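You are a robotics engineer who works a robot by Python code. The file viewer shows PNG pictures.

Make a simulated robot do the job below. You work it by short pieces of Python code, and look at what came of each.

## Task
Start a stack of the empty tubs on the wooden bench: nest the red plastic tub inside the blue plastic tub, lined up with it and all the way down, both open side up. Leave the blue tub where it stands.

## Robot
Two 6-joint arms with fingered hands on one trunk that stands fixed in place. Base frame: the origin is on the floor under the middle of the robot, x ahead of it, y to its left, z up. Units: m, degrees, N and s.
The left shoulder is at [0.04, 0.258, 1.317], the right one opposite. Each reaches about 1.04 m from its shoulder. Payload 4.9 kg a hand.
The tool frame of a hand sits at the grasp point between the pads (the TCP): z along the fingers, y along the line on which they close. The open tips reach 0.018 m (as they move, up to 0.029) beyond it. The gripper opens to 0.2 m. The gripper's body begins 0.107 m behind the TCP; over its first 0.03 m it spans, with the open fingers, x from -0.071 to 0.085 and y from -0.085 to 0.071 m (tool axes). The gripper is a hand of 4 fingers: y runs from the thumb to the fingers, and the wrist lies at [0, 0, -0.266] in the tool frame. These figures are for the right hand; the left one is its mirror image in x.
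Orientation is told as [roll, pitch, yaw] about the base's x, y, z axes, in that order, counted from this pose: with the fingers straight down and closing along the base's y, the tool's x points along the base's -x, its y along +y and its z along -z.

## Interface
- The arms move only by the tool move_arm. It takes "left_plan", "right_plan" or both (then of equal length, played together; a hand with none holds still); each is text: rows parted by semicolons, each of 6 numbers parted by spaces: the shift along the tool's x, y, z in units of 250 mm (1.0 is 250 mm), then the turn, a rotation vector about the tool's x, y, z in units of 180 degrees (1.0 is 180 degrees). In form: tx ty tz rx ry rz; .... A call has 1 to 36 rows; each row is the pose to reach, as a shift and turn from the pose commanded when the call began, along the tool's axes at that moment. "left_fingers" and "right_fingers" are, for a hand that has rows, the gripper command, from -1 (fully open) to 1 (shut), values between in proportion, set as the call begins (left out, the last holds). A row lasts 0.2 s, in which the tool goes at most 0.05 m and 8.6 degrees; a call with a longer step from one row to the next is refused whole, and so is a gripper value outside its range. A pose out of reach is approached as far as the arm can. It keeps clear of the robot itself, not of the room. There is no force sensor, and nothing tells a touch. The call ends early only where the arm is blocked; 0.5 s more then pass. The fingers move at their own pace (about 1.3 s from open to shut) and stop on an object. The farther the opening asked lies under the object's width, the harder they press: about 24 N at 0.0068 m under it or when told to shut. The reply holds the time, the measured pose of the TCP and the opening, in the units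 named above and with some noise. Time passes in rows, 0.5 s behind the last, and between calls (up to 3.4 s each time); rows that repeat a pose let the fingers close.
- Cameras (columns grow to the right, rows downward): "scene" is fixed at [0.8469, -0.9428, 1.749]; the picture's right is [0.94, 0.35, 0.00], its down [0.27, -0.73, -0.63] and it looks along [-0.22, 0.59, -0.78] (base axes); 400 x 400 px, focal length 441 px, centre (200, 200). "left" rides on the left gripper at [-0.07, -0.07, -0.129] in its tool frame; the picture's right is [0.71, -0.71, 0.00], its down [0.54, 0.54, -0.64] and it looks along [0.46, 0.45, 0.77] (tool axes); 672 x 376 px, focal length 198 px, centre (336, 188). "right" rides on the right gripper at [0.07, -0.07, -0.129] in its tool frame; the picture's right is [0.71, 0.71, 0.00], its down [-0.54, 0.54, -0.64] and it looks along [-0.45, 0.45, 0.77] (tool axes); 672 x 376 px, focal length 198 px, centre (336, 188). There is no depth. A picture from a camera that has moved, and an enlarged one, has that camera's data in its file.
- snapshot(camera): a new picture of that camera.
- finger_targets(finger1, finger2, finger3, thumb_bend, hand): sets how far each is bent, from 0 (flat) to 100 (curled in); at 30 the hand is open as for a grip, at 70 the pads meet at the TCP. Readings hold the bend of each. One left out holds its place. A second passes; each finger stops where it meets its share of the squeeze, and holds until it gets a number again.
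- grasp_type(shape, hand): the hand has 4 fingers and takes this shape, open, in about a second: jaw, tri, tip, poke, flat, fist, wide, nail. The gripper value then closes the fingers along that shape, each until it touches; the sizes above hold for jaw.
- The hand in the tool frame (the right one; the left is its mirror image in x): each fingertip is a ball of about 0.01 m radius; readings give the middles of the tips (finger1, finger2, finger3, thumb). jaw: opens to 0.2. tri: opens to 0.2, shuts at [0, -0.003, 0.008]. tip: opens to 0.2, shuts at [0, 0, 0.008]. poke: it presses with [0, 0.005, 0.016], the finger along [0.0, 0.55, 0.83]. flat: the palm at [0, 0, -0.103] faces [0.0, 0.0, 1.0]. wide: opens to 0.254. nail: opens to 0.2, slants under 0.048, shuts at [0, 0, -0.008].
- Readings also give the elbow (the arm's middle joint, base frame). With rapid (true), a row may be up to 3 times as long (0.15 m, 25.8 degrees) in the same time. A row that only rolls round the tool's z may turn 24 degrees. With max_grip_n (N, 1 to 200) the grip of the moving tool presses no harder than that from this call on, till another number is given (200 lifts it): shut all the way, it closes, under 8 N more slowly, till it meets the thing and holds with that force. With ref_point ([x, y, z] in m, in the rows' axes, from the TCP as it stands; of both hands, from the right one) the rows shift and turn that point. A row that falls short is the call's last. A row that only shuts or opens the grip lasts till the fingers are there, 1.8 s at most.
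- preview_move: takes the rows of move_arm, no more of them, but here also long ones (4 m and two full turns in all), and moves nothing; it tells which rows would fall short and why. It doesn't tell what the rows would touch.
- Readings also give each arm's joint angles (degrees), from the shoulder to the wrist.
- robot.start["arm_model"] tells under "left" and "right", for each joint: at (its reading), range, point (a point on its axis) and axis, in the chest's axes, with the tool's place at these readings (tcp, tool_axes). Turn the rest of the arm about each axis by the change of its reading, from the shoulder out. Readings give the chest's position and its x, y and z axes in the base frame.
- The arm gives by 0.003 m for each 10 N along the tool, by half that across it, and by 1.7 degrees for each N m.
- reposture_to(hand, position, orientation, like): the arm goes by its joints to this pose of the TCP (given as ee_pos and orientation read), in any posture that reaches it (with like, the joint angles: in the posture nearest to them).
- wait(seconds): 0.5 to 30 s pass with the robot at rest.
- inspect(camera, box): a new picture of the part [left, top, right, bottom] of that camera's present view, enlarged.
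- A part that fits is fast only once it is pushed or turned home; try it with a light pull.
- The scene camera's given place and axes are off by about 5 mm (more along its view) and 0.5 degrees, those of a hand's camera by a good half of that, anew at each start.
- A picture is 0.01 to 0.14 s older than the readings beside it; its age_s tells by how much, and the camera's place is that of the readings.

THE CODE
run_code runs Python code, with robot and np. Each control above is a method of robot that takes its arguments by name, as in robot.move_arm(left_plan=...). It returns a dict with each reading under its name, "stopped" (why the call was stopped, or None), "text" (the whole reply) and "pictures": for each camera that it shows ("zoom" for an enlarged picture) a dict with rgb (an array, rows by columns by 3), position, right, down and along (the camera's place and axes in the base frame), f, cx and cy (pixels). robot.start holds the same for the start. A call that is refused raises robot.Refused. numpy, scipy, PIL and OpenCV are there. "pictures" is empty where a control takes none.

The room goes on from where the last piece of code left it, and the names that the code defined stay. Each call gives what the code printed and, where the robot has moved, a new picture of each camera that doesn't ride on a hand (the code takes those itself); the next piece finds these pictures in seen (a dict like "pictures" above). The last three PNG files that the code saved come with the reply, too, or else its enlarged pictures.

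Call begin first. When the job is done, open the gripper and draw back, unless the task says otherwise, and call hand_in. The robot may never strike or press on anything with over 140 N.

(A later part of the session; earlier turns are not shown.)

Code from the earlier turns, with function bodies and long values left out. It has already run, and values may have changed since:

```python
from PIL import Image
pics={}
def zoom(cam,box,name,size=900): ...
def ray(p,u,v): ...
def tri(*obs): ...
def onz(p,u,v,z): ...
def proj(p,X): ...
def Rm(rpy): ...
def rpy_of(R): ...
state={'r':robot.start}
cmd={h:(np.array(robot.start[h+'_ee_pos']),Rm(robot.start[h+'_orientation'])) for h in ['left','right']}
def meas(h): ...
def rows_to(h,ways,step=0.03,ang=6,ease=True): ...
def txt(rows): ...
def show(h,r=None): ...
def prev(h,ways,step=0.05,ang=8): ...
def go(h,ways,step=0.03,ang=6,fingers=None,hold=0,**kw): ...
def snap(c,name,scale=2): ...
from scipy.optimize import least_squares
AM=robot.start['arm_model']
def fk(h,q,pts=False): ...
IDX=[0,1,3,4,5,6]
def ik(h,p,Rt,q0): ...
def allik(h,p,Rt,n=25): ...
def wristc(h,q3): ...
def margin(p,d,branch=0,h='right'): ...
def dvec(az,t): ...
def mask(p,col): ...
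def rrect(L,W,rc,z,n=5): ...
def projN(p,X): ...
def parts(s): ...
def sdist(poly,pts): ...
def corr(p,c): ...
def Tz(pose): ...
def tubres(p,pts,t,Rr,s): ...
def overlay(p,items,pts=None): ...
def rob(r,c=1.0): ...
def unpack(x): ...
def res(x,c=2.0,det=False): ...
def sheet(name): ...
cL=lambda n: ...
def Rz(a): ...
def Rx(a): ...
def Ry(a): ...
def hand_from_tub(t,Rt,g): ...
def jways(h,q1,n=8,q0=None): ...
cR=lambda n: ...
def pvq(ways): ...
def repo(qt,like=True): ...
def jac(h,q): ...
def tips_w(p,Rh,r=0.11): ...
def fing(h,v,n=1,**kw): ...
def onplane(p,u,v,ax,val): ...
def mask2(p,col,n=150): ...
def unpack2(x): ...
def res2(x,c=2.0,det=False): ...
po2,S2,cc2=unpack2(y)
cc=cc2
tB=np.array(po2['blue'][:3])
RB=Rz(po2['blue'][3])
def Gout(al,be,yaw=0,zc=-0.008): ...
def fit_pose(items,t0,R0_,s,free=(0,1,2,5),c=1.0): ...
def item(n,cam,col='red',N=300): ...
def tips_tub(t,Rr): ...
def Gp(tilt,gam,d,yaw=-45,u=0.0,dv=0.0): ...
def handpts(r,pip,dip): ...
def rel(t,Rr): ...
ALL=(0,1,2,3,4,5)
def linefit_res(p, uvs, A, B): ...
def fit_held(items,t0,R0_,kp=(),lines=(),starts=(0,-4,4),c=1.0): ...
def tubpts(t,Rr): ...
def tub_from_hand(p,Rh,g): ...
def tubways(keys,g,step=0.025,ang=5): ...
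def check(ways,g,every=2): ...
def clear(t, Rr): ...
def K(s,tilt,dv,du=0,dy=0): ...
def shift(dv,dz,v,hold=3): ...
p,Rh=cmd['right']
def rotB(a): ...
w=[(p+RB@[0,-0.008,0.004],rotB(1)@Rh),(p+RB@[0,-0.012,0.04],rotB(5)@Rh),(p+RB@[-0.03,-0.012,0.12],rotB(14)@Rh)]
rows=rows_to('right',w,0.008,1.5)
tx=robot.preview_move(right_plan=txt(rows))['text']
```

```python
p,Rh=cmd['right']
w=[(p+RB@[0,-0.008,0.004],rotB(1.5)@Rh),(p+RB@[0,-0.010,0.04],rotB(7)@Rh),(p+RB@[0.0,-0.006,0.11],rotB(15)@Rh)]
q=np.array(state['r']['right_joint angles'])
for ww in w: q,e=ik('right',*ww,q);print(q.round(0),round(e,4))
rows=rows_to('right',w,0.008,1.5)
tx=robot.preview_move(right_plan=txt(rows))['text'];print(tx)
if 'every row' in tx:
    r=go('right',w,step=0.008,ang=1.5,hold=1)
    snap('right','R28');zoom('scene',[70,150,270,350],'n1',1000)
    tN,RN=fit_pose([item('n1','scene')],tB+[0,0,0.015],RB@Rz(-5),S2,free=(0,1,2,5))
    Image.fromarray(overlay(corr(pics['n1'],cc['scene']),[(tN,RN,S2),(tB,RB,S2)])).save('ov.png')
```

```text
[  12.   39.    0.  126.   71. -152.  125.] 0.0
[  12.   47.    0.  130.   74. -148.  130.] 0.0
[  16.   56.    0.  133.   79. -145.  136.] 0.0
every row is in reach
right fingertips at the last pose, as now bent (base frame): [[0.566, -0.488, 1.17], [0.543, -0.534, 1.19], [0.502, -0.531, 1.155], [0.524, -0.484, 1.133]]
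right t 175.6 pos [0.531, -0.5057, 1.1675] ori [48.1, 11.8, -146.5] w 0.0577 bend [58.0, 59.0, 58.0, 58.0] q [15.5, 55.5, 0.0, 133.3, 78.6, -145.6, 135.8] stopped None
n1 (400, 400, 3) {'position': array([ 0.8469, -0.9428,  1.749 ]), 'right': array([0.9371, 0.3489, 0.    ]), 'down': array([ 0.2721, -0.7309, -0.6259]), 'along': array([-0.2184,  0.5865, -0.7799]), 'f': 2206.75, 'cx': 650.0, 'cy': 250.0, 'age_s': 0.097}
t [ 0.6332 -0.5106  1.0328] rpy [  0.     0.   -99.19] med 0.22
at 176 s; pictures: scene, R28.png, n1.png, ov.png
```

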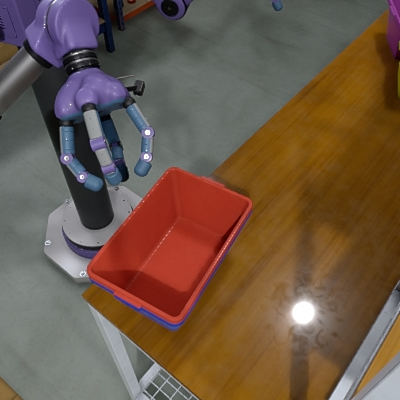

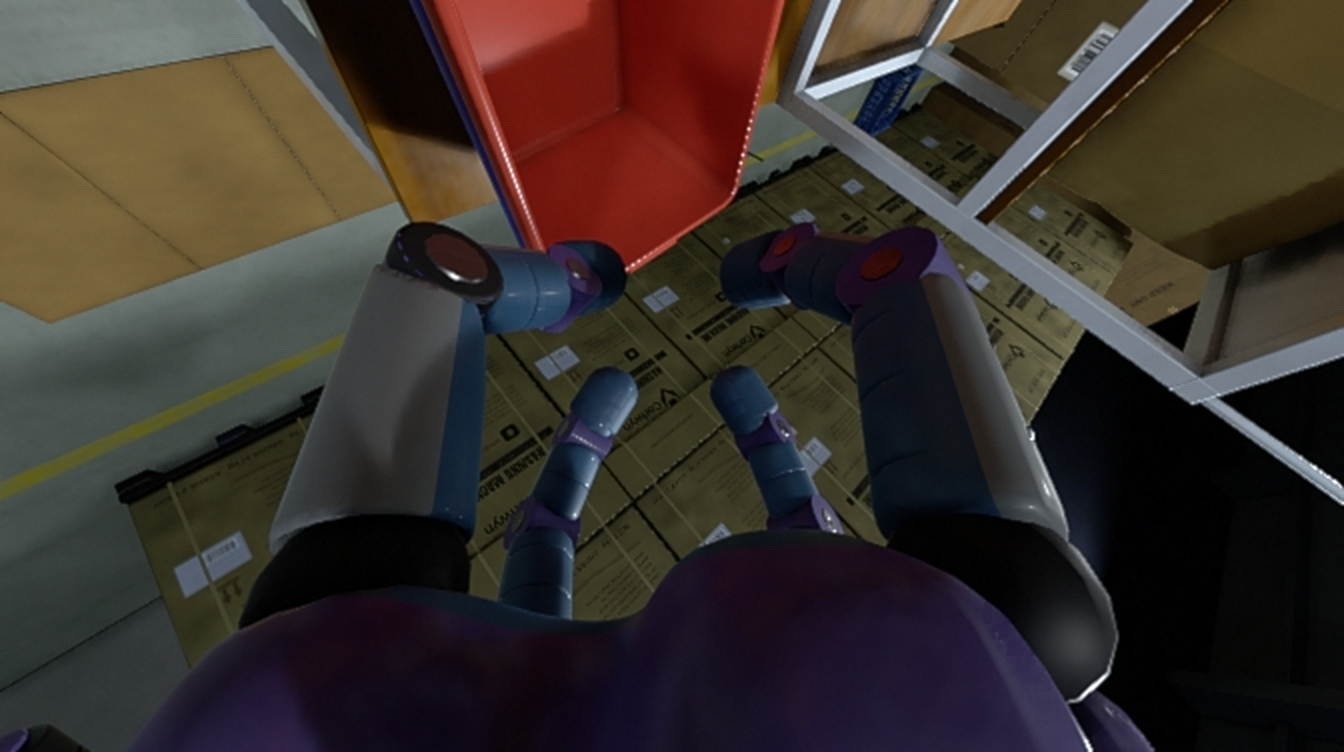

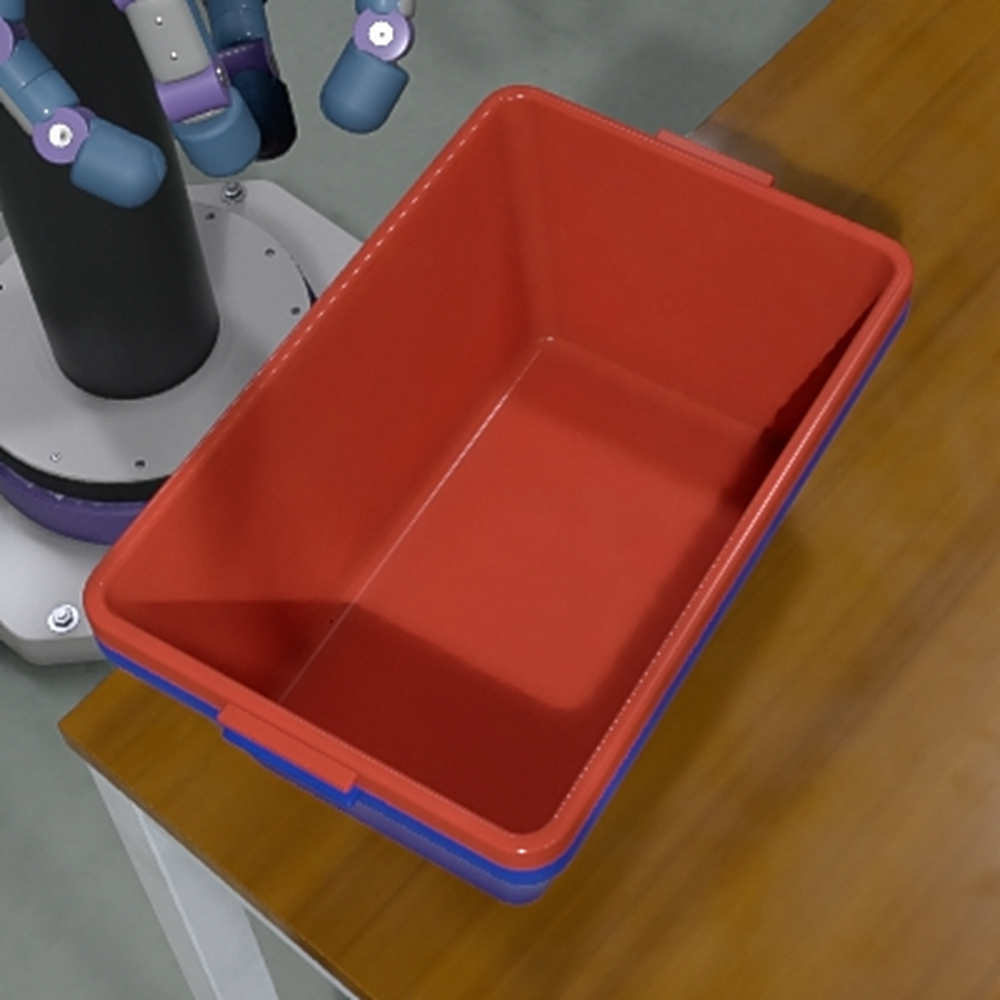

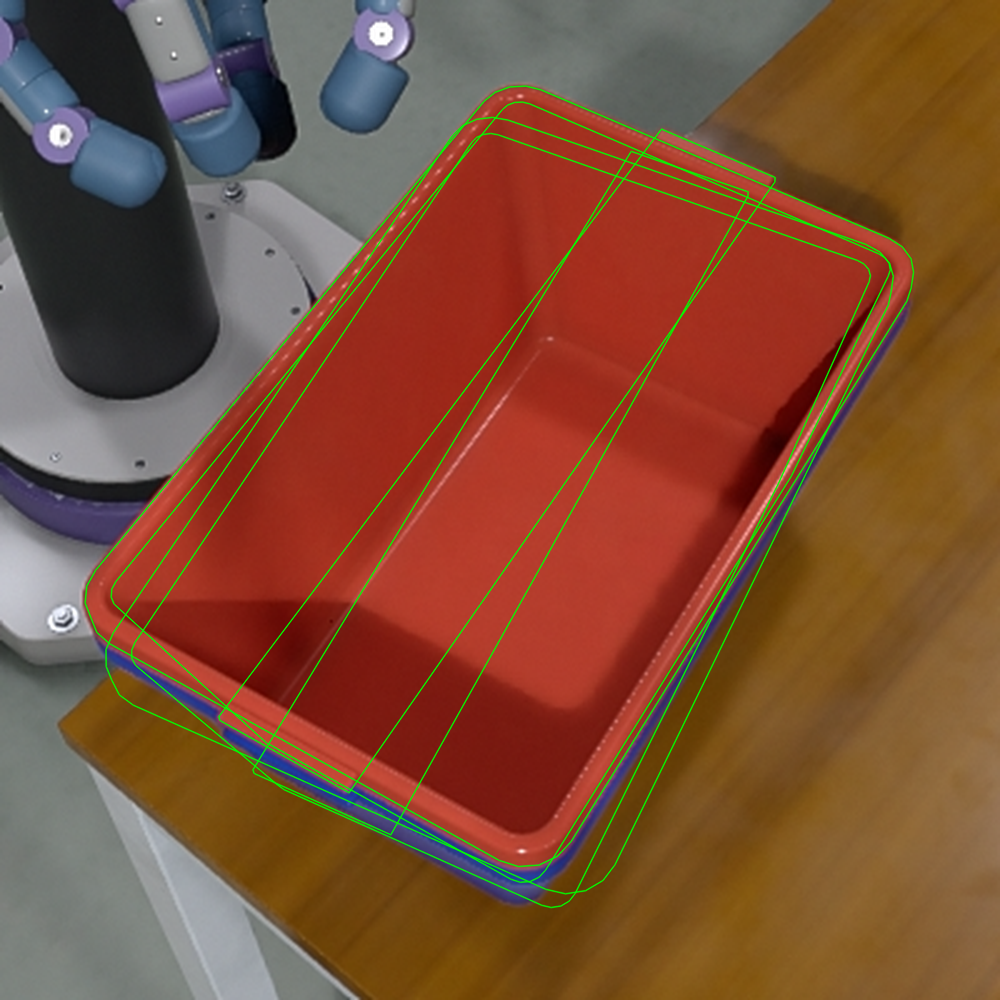

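```python
def campose(h,q):
    p,Rh=fk(h,q);s=-1 if h=='left' else 1
    return dict(position=p+Rh@np.array([s*.07,-.07,-.129]),right=Rh@np.array([.7071,s*.7071,0]),down=Rh@np.array([-s*.541,.541,-.644]),along=Rh@np.array([-s*.455,.455,.765]),f=197.5,cx=336.,cy=188.),p,Rh
def plan_view(h,campos,target,uv=(336,110),zmin=1.02):
    q0=np.array(state['r'][h+'_joint angles']);rg=np.array(AM[h]['range'])[IDX]
    def f(x):
        q=np.zeros(7);q[IDX]=x;c,p,Rh=campose(h,q)
        d=target-c['position'];d/=np.linalg.norm(d)
        return np.r_[(c['position']-campos)/0.02,(ray(c,*uv)[1]-d)/0.02,(x-q0[IDX])/80,max(0,zmin-tips_w(p,Rh)[:,2].min())/0.005]
    s=least_squares(f,q0[IDX],bounds=(rg[:,0]+6,rg[:,1]-10));q=np.zeros(7);q[IDX]=s.x
    c,p,Rh=campose(h,q);print(q.round(0),'cam',c['position'].round(3),'uv',proj(c,target).round(0),'tcp',p.round(3),'z',Rh[:,2].round(2),'tips',tips_w(p,Rh).round(2).tolist());return q
qv=plan_view('left',np.array([0.58,0.03,1.08]),np.array([0.63,-0.42,1.01]),zmin=0.98)
wl=jways('left',qv,16)
for w in wl[::3]+wl[-1:]:print(w[0].round(2),tips_w(*w)[:,2].min().round(2),tips_w(*w)[:,0].max().round(2))
pv=prev('left',wl)
```

```text
[ 34. -17.   0. 106. 154. 154.  10.] cam [0.582 0.127 1.165] uv [332. 125.] tcp [ 0.591 -0.035  1.163] z [ 0.16 -0.78 -0.61] tips [[0.66, -0.09, 1.23], [0.51, -0.09, 1.2], [0.53, 0.0, 1.08], [0.68, 0.01, 1.11]]
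[0.7  0.28 1.17] 1.1 0.79
[0.69 0.21 1.15] 1.08 0.79
[0.68 0.15 1.14] 1.07 0.77
[0.65 0.08 1.14] 1.07 0.74
[0.62 0.02 1.15] 1.07 0.71
[ 0.59 -0.04  1.16] 1.08 0.68
[ 0.59 -0.04  1.16] 1.08 0.68
left hand would fall short: row 15, 16 (row 15: the arm would meet the robot's body; short by 0.014 m and 3.0 degrees; no clear posture reaches the last pose from here; it does with the tool turned by [-15.0, -1.0, -3.0] degrees about the base axes)
left fingertips at the last pose, as now bent (base frame): [[0.525, 0.003, 1.085], [0.506, -0.094, 1.205], [0.659, -0.086, 1.235], [0.678, 0.011, 1.115]]
at 176 s; pictures: scene
```

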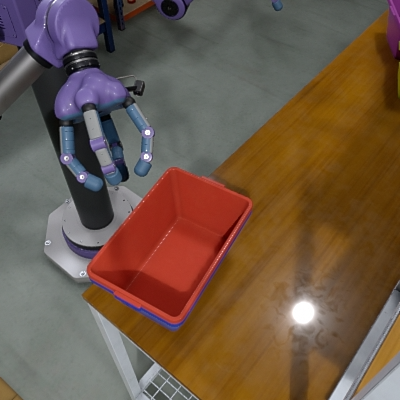

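```python
wl=wl[:12]
pv=prev('left',wl)
if 'every row' in pv['text']:
    go('left',wl,hold=2)
    pL5=snap('left','L5')
    P=projN(corr(pL5,cc['left']),tubpts(tN,RN))/2
    lo,hi=P.min(0),P.max(0);print(lo,hi)
    cx_,cy_=(lo+hi)/2
    zoom('left',[int(cx_-65),int(max(0,cy_-36)),int(cx_+65),int(max(0,cy_-36)+73)],'Lz5',1344)
    zoom('scene',[84,250,194,340],'n2',1000)
```

```text
every row is in reach
left fingertips at the last pose, as now bent (base frame): [[0.555, 0.066, 1.074], [0.574, -0.045, 1.181], [0.719, 0.004, 1.207], [0.7, 0.115, 1.099]]
left t 178.8 pos [0.6345, 0.0406, 1.1466] ori [27.6, 37.0, 159.1] w 0.1999 bend [30.0, 30.0, 30.0, 30.0] q [35.5, -10.4, 0.0, 107.6, 149.7, 149.5, 22.8] stopped None
[245.52527772 126.48694017] [322.50734961 188.21122042]
Lz5 (376, 672, 3) {'position': array([0.5795, 0.1911, 1.17  ]), 'right': array([0.9351, 0.3144, 0.1639]), 'down': array([-0.1224, -0.1476,  0.9814]), 'along': array([ 0.3327, -0.9377, -0.0995]), 'f': 2034.0, 'cx': 1207.6, 'cy': 690.2, 'age_s': 0.045}
n2 (400, 400, 3) {'position': array([ 0.8469, -0.9428,  1.749 ]), 'right': array([0.9371, 0.3489, 0.    ]), 'down': array([ 0.2721, -0.7309, -0.6259]), 'along': array([-0.2184,  0.5865, -0.7799]), 'f': 4012.25, 'cx': 1054.5, 'cy': -363.75, 'age_s': 0.097}
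at 179 s; pictures: scene, L5.png, Lz5.png, n2.png
```

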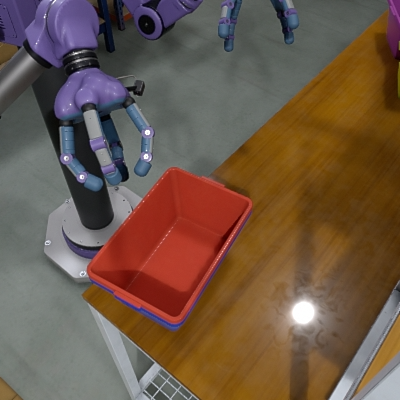

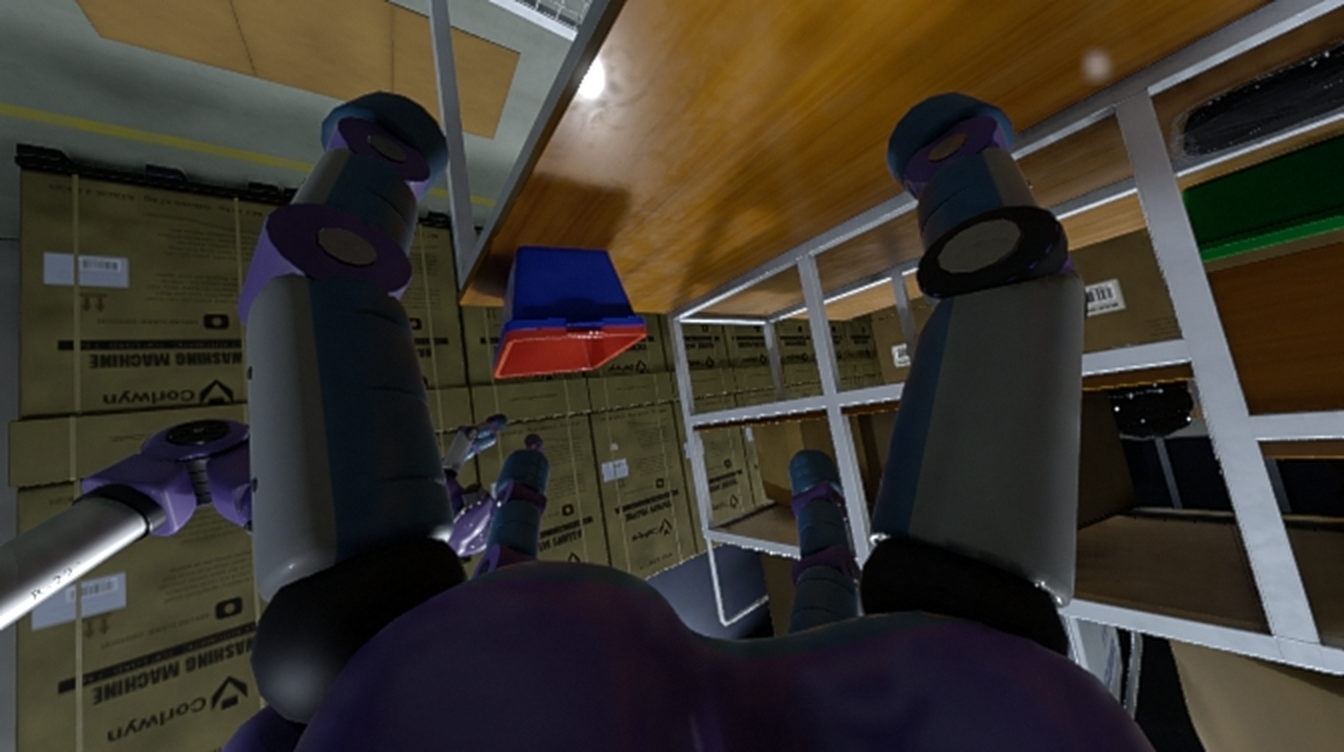

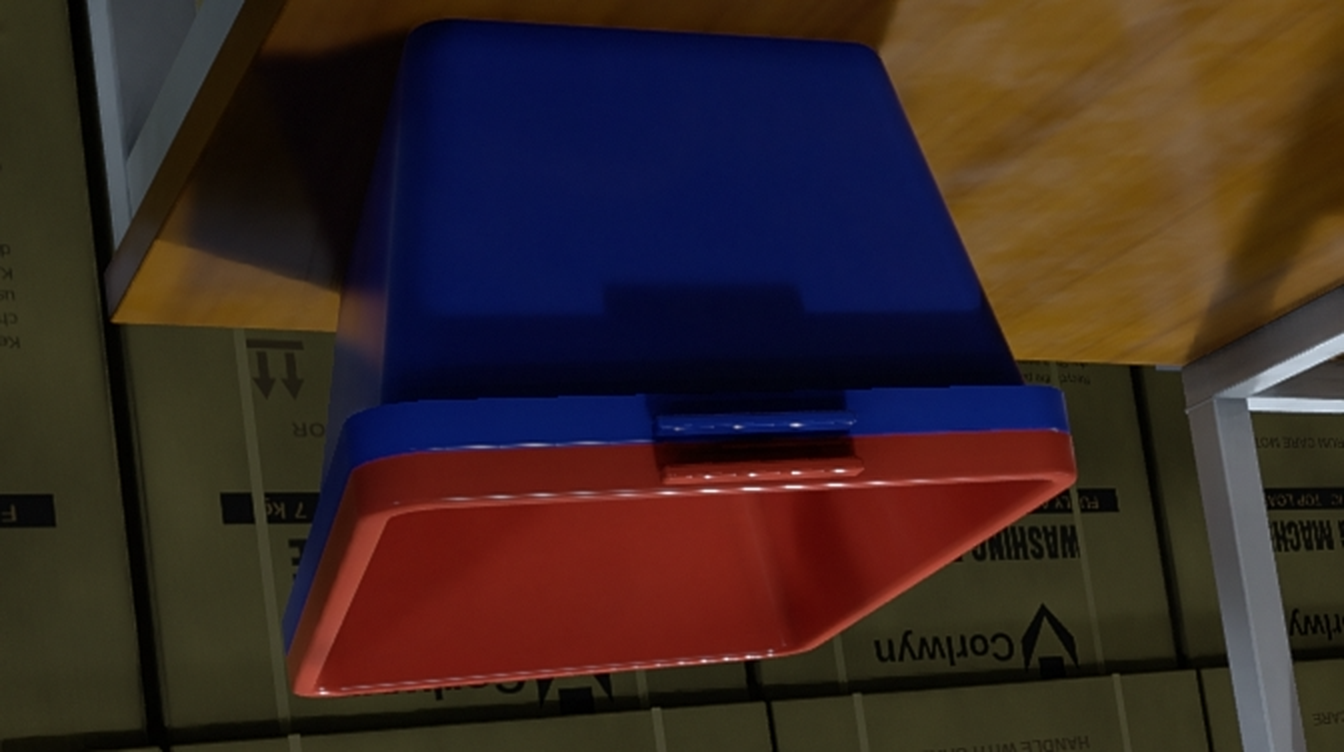

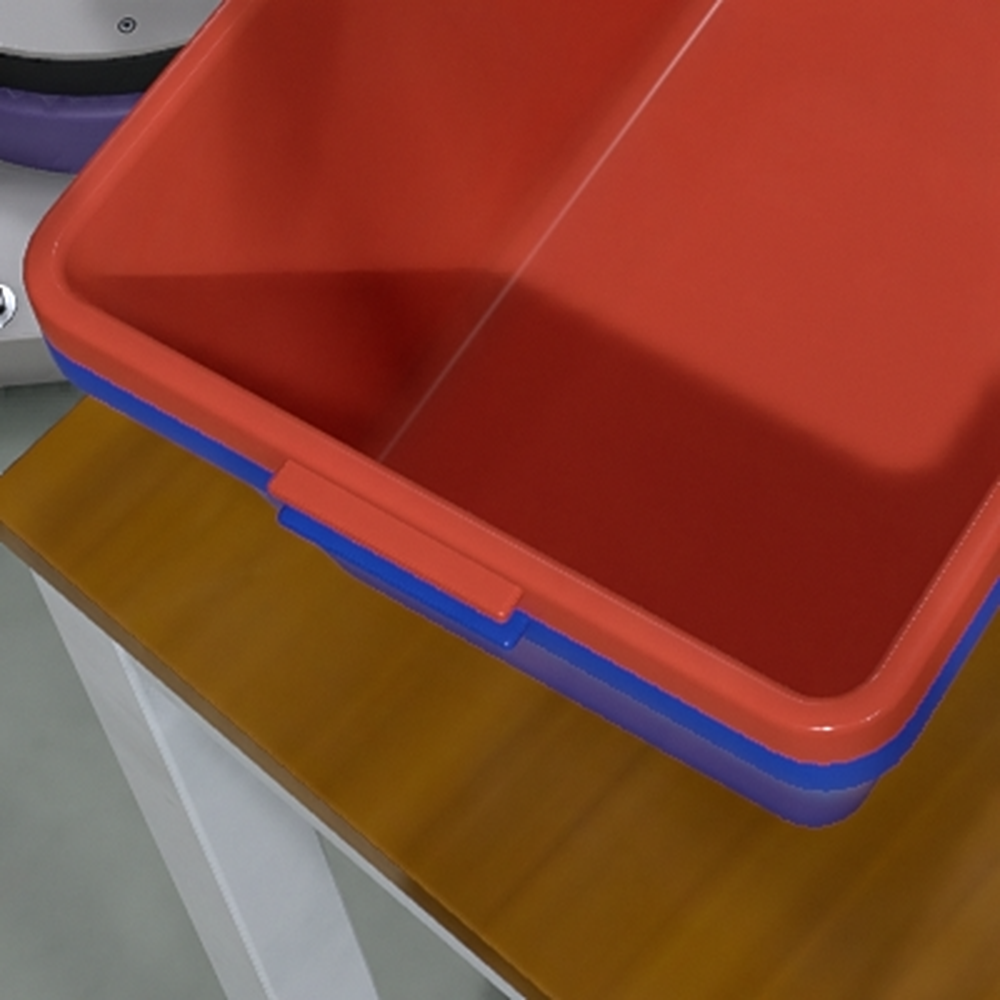

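```python
wl=jways('left',[38,8,0,112,135,135,60],12)
pv=prev('left',wl)
if 'every row' in pv['text']: go('left',wl,hold=1)
wr=jways('right',[30,22,0,132,70,-135,105],14)
for w in wr[::3]+wr[-1:]:print(w[0].round(2),tips_w(*w,r=.04)[:,2].min().round(3),tips_w(*w)[:,2].min().round(3))
tx=pvq(wr);print(tx)
if 'every row' in tx and min(tips_w(*w,r=.04)[:,2].min() for w in wr)>1.09:
    go('right',wr,hold=1)
    fing('right',-1,2)
r=robot.wait(seconds=2);state['r']=r
zoom('scene',[70,150,270,350],'n3',1000)
tN2,RN2=fit_pose([item('n3','scene')],tN,RN,S2,free=ALL)
print('moved since release',np.linalg.norm(tN2-tN).round(4))
```

```text
every row is in reach
left fingertips at the last pose, as now bent (base frame): [[0.636, 0.272, 1.102], [0.738, 0.202, 1.196], [0.785, 0.341, 1.249], [0.682, 0.411, 1.155]]
left t 181.7 pos [0.7054, 0.3066, 1.1829] ori [14.4, 41.7, -155.3] w 0.1999 bend [30.0, 30.0, 30.0, 30.0] q [38.4, 8.1, 0.0, 111.7, 135.2, 135.4, 60.0] stopped None
[ 0.54 -0.49  1.17] 1.133 1.083
[ 0.56 -0.46  1.17] 1.137 1.09
[ 0.58 -0.42  1.18] 1.148 1.103
[ 0.6  -0.37  1.2 ] 1.165 1.121
[ 0.61 -0.33  1.22] 1.189 1.145
[ 0.62 -0.31  1.23] 1.198 1.154
every row is in reach
right t 185.1 pos [0.6171, -0.3143, 1.2276] ori [46.4, 30.2, -117.5] w 0.0577 bend [58.0, 59.0, 58.0, 58.0] q [30.0, 21.6, 0.0, 132.0, 69.6, -135.2, 104.9] stopped None
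v -1 w 0.1994 bend [30.0, 30.0, 30.0, 30.0] tips [[0.1102, -0.0007, 0.0085], [-0.0001, 0.1099, 0.0078], [-0.1105, -0.0001, 0.0081], [-0.0004, -0.1101, 0.0078]] pos [0.6172, -0.314, 1.2276] [46.5, 30.3, -117.4] None
n3 (400, 400, 3) {'position': array([ 0.8469, -0.9428,  1.749 ]), 'right': array([0.9371, 0.3489, 0.    ]), 'down': array([ 0.2721, -0.7309, -0.6259]), 'along': array([-0.2184,  0.5865, -0.7799]), 'f': 2206.75, 'cx': 650.0, 'cy': 250.0, 'age_s': 0.031}
t [ 0.6334 -0.511   1.0338] rpy [ 4.300e-01  1.000e-02 -9.919e+01] med 0.21
moved since release 0.0011
at 189 s; pictures: scene, n3.png
```

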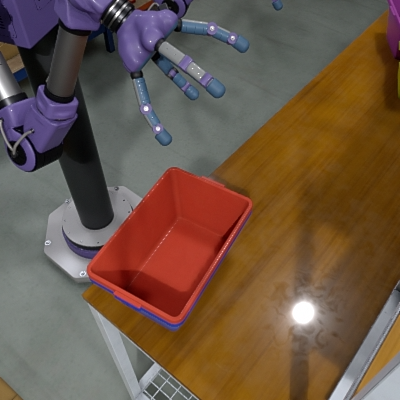

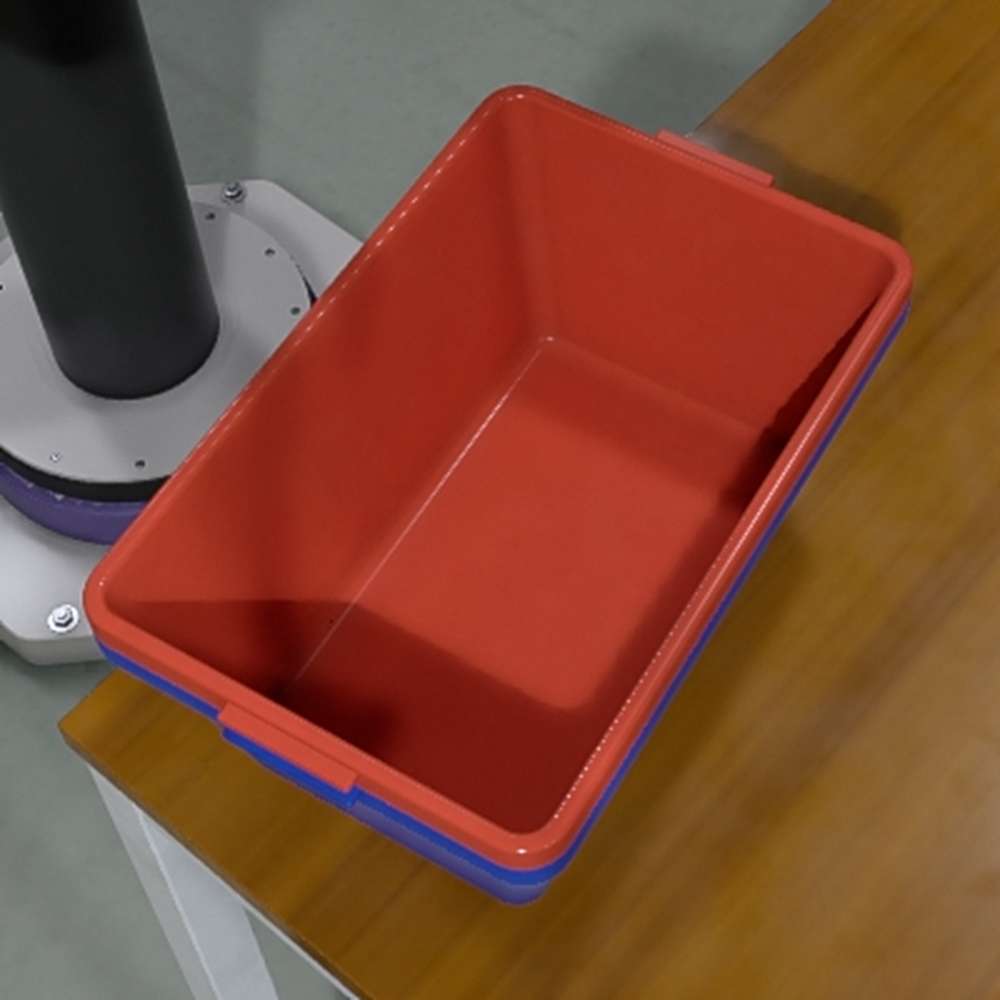

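Request:
hand_in()

```text
Handed in.
```

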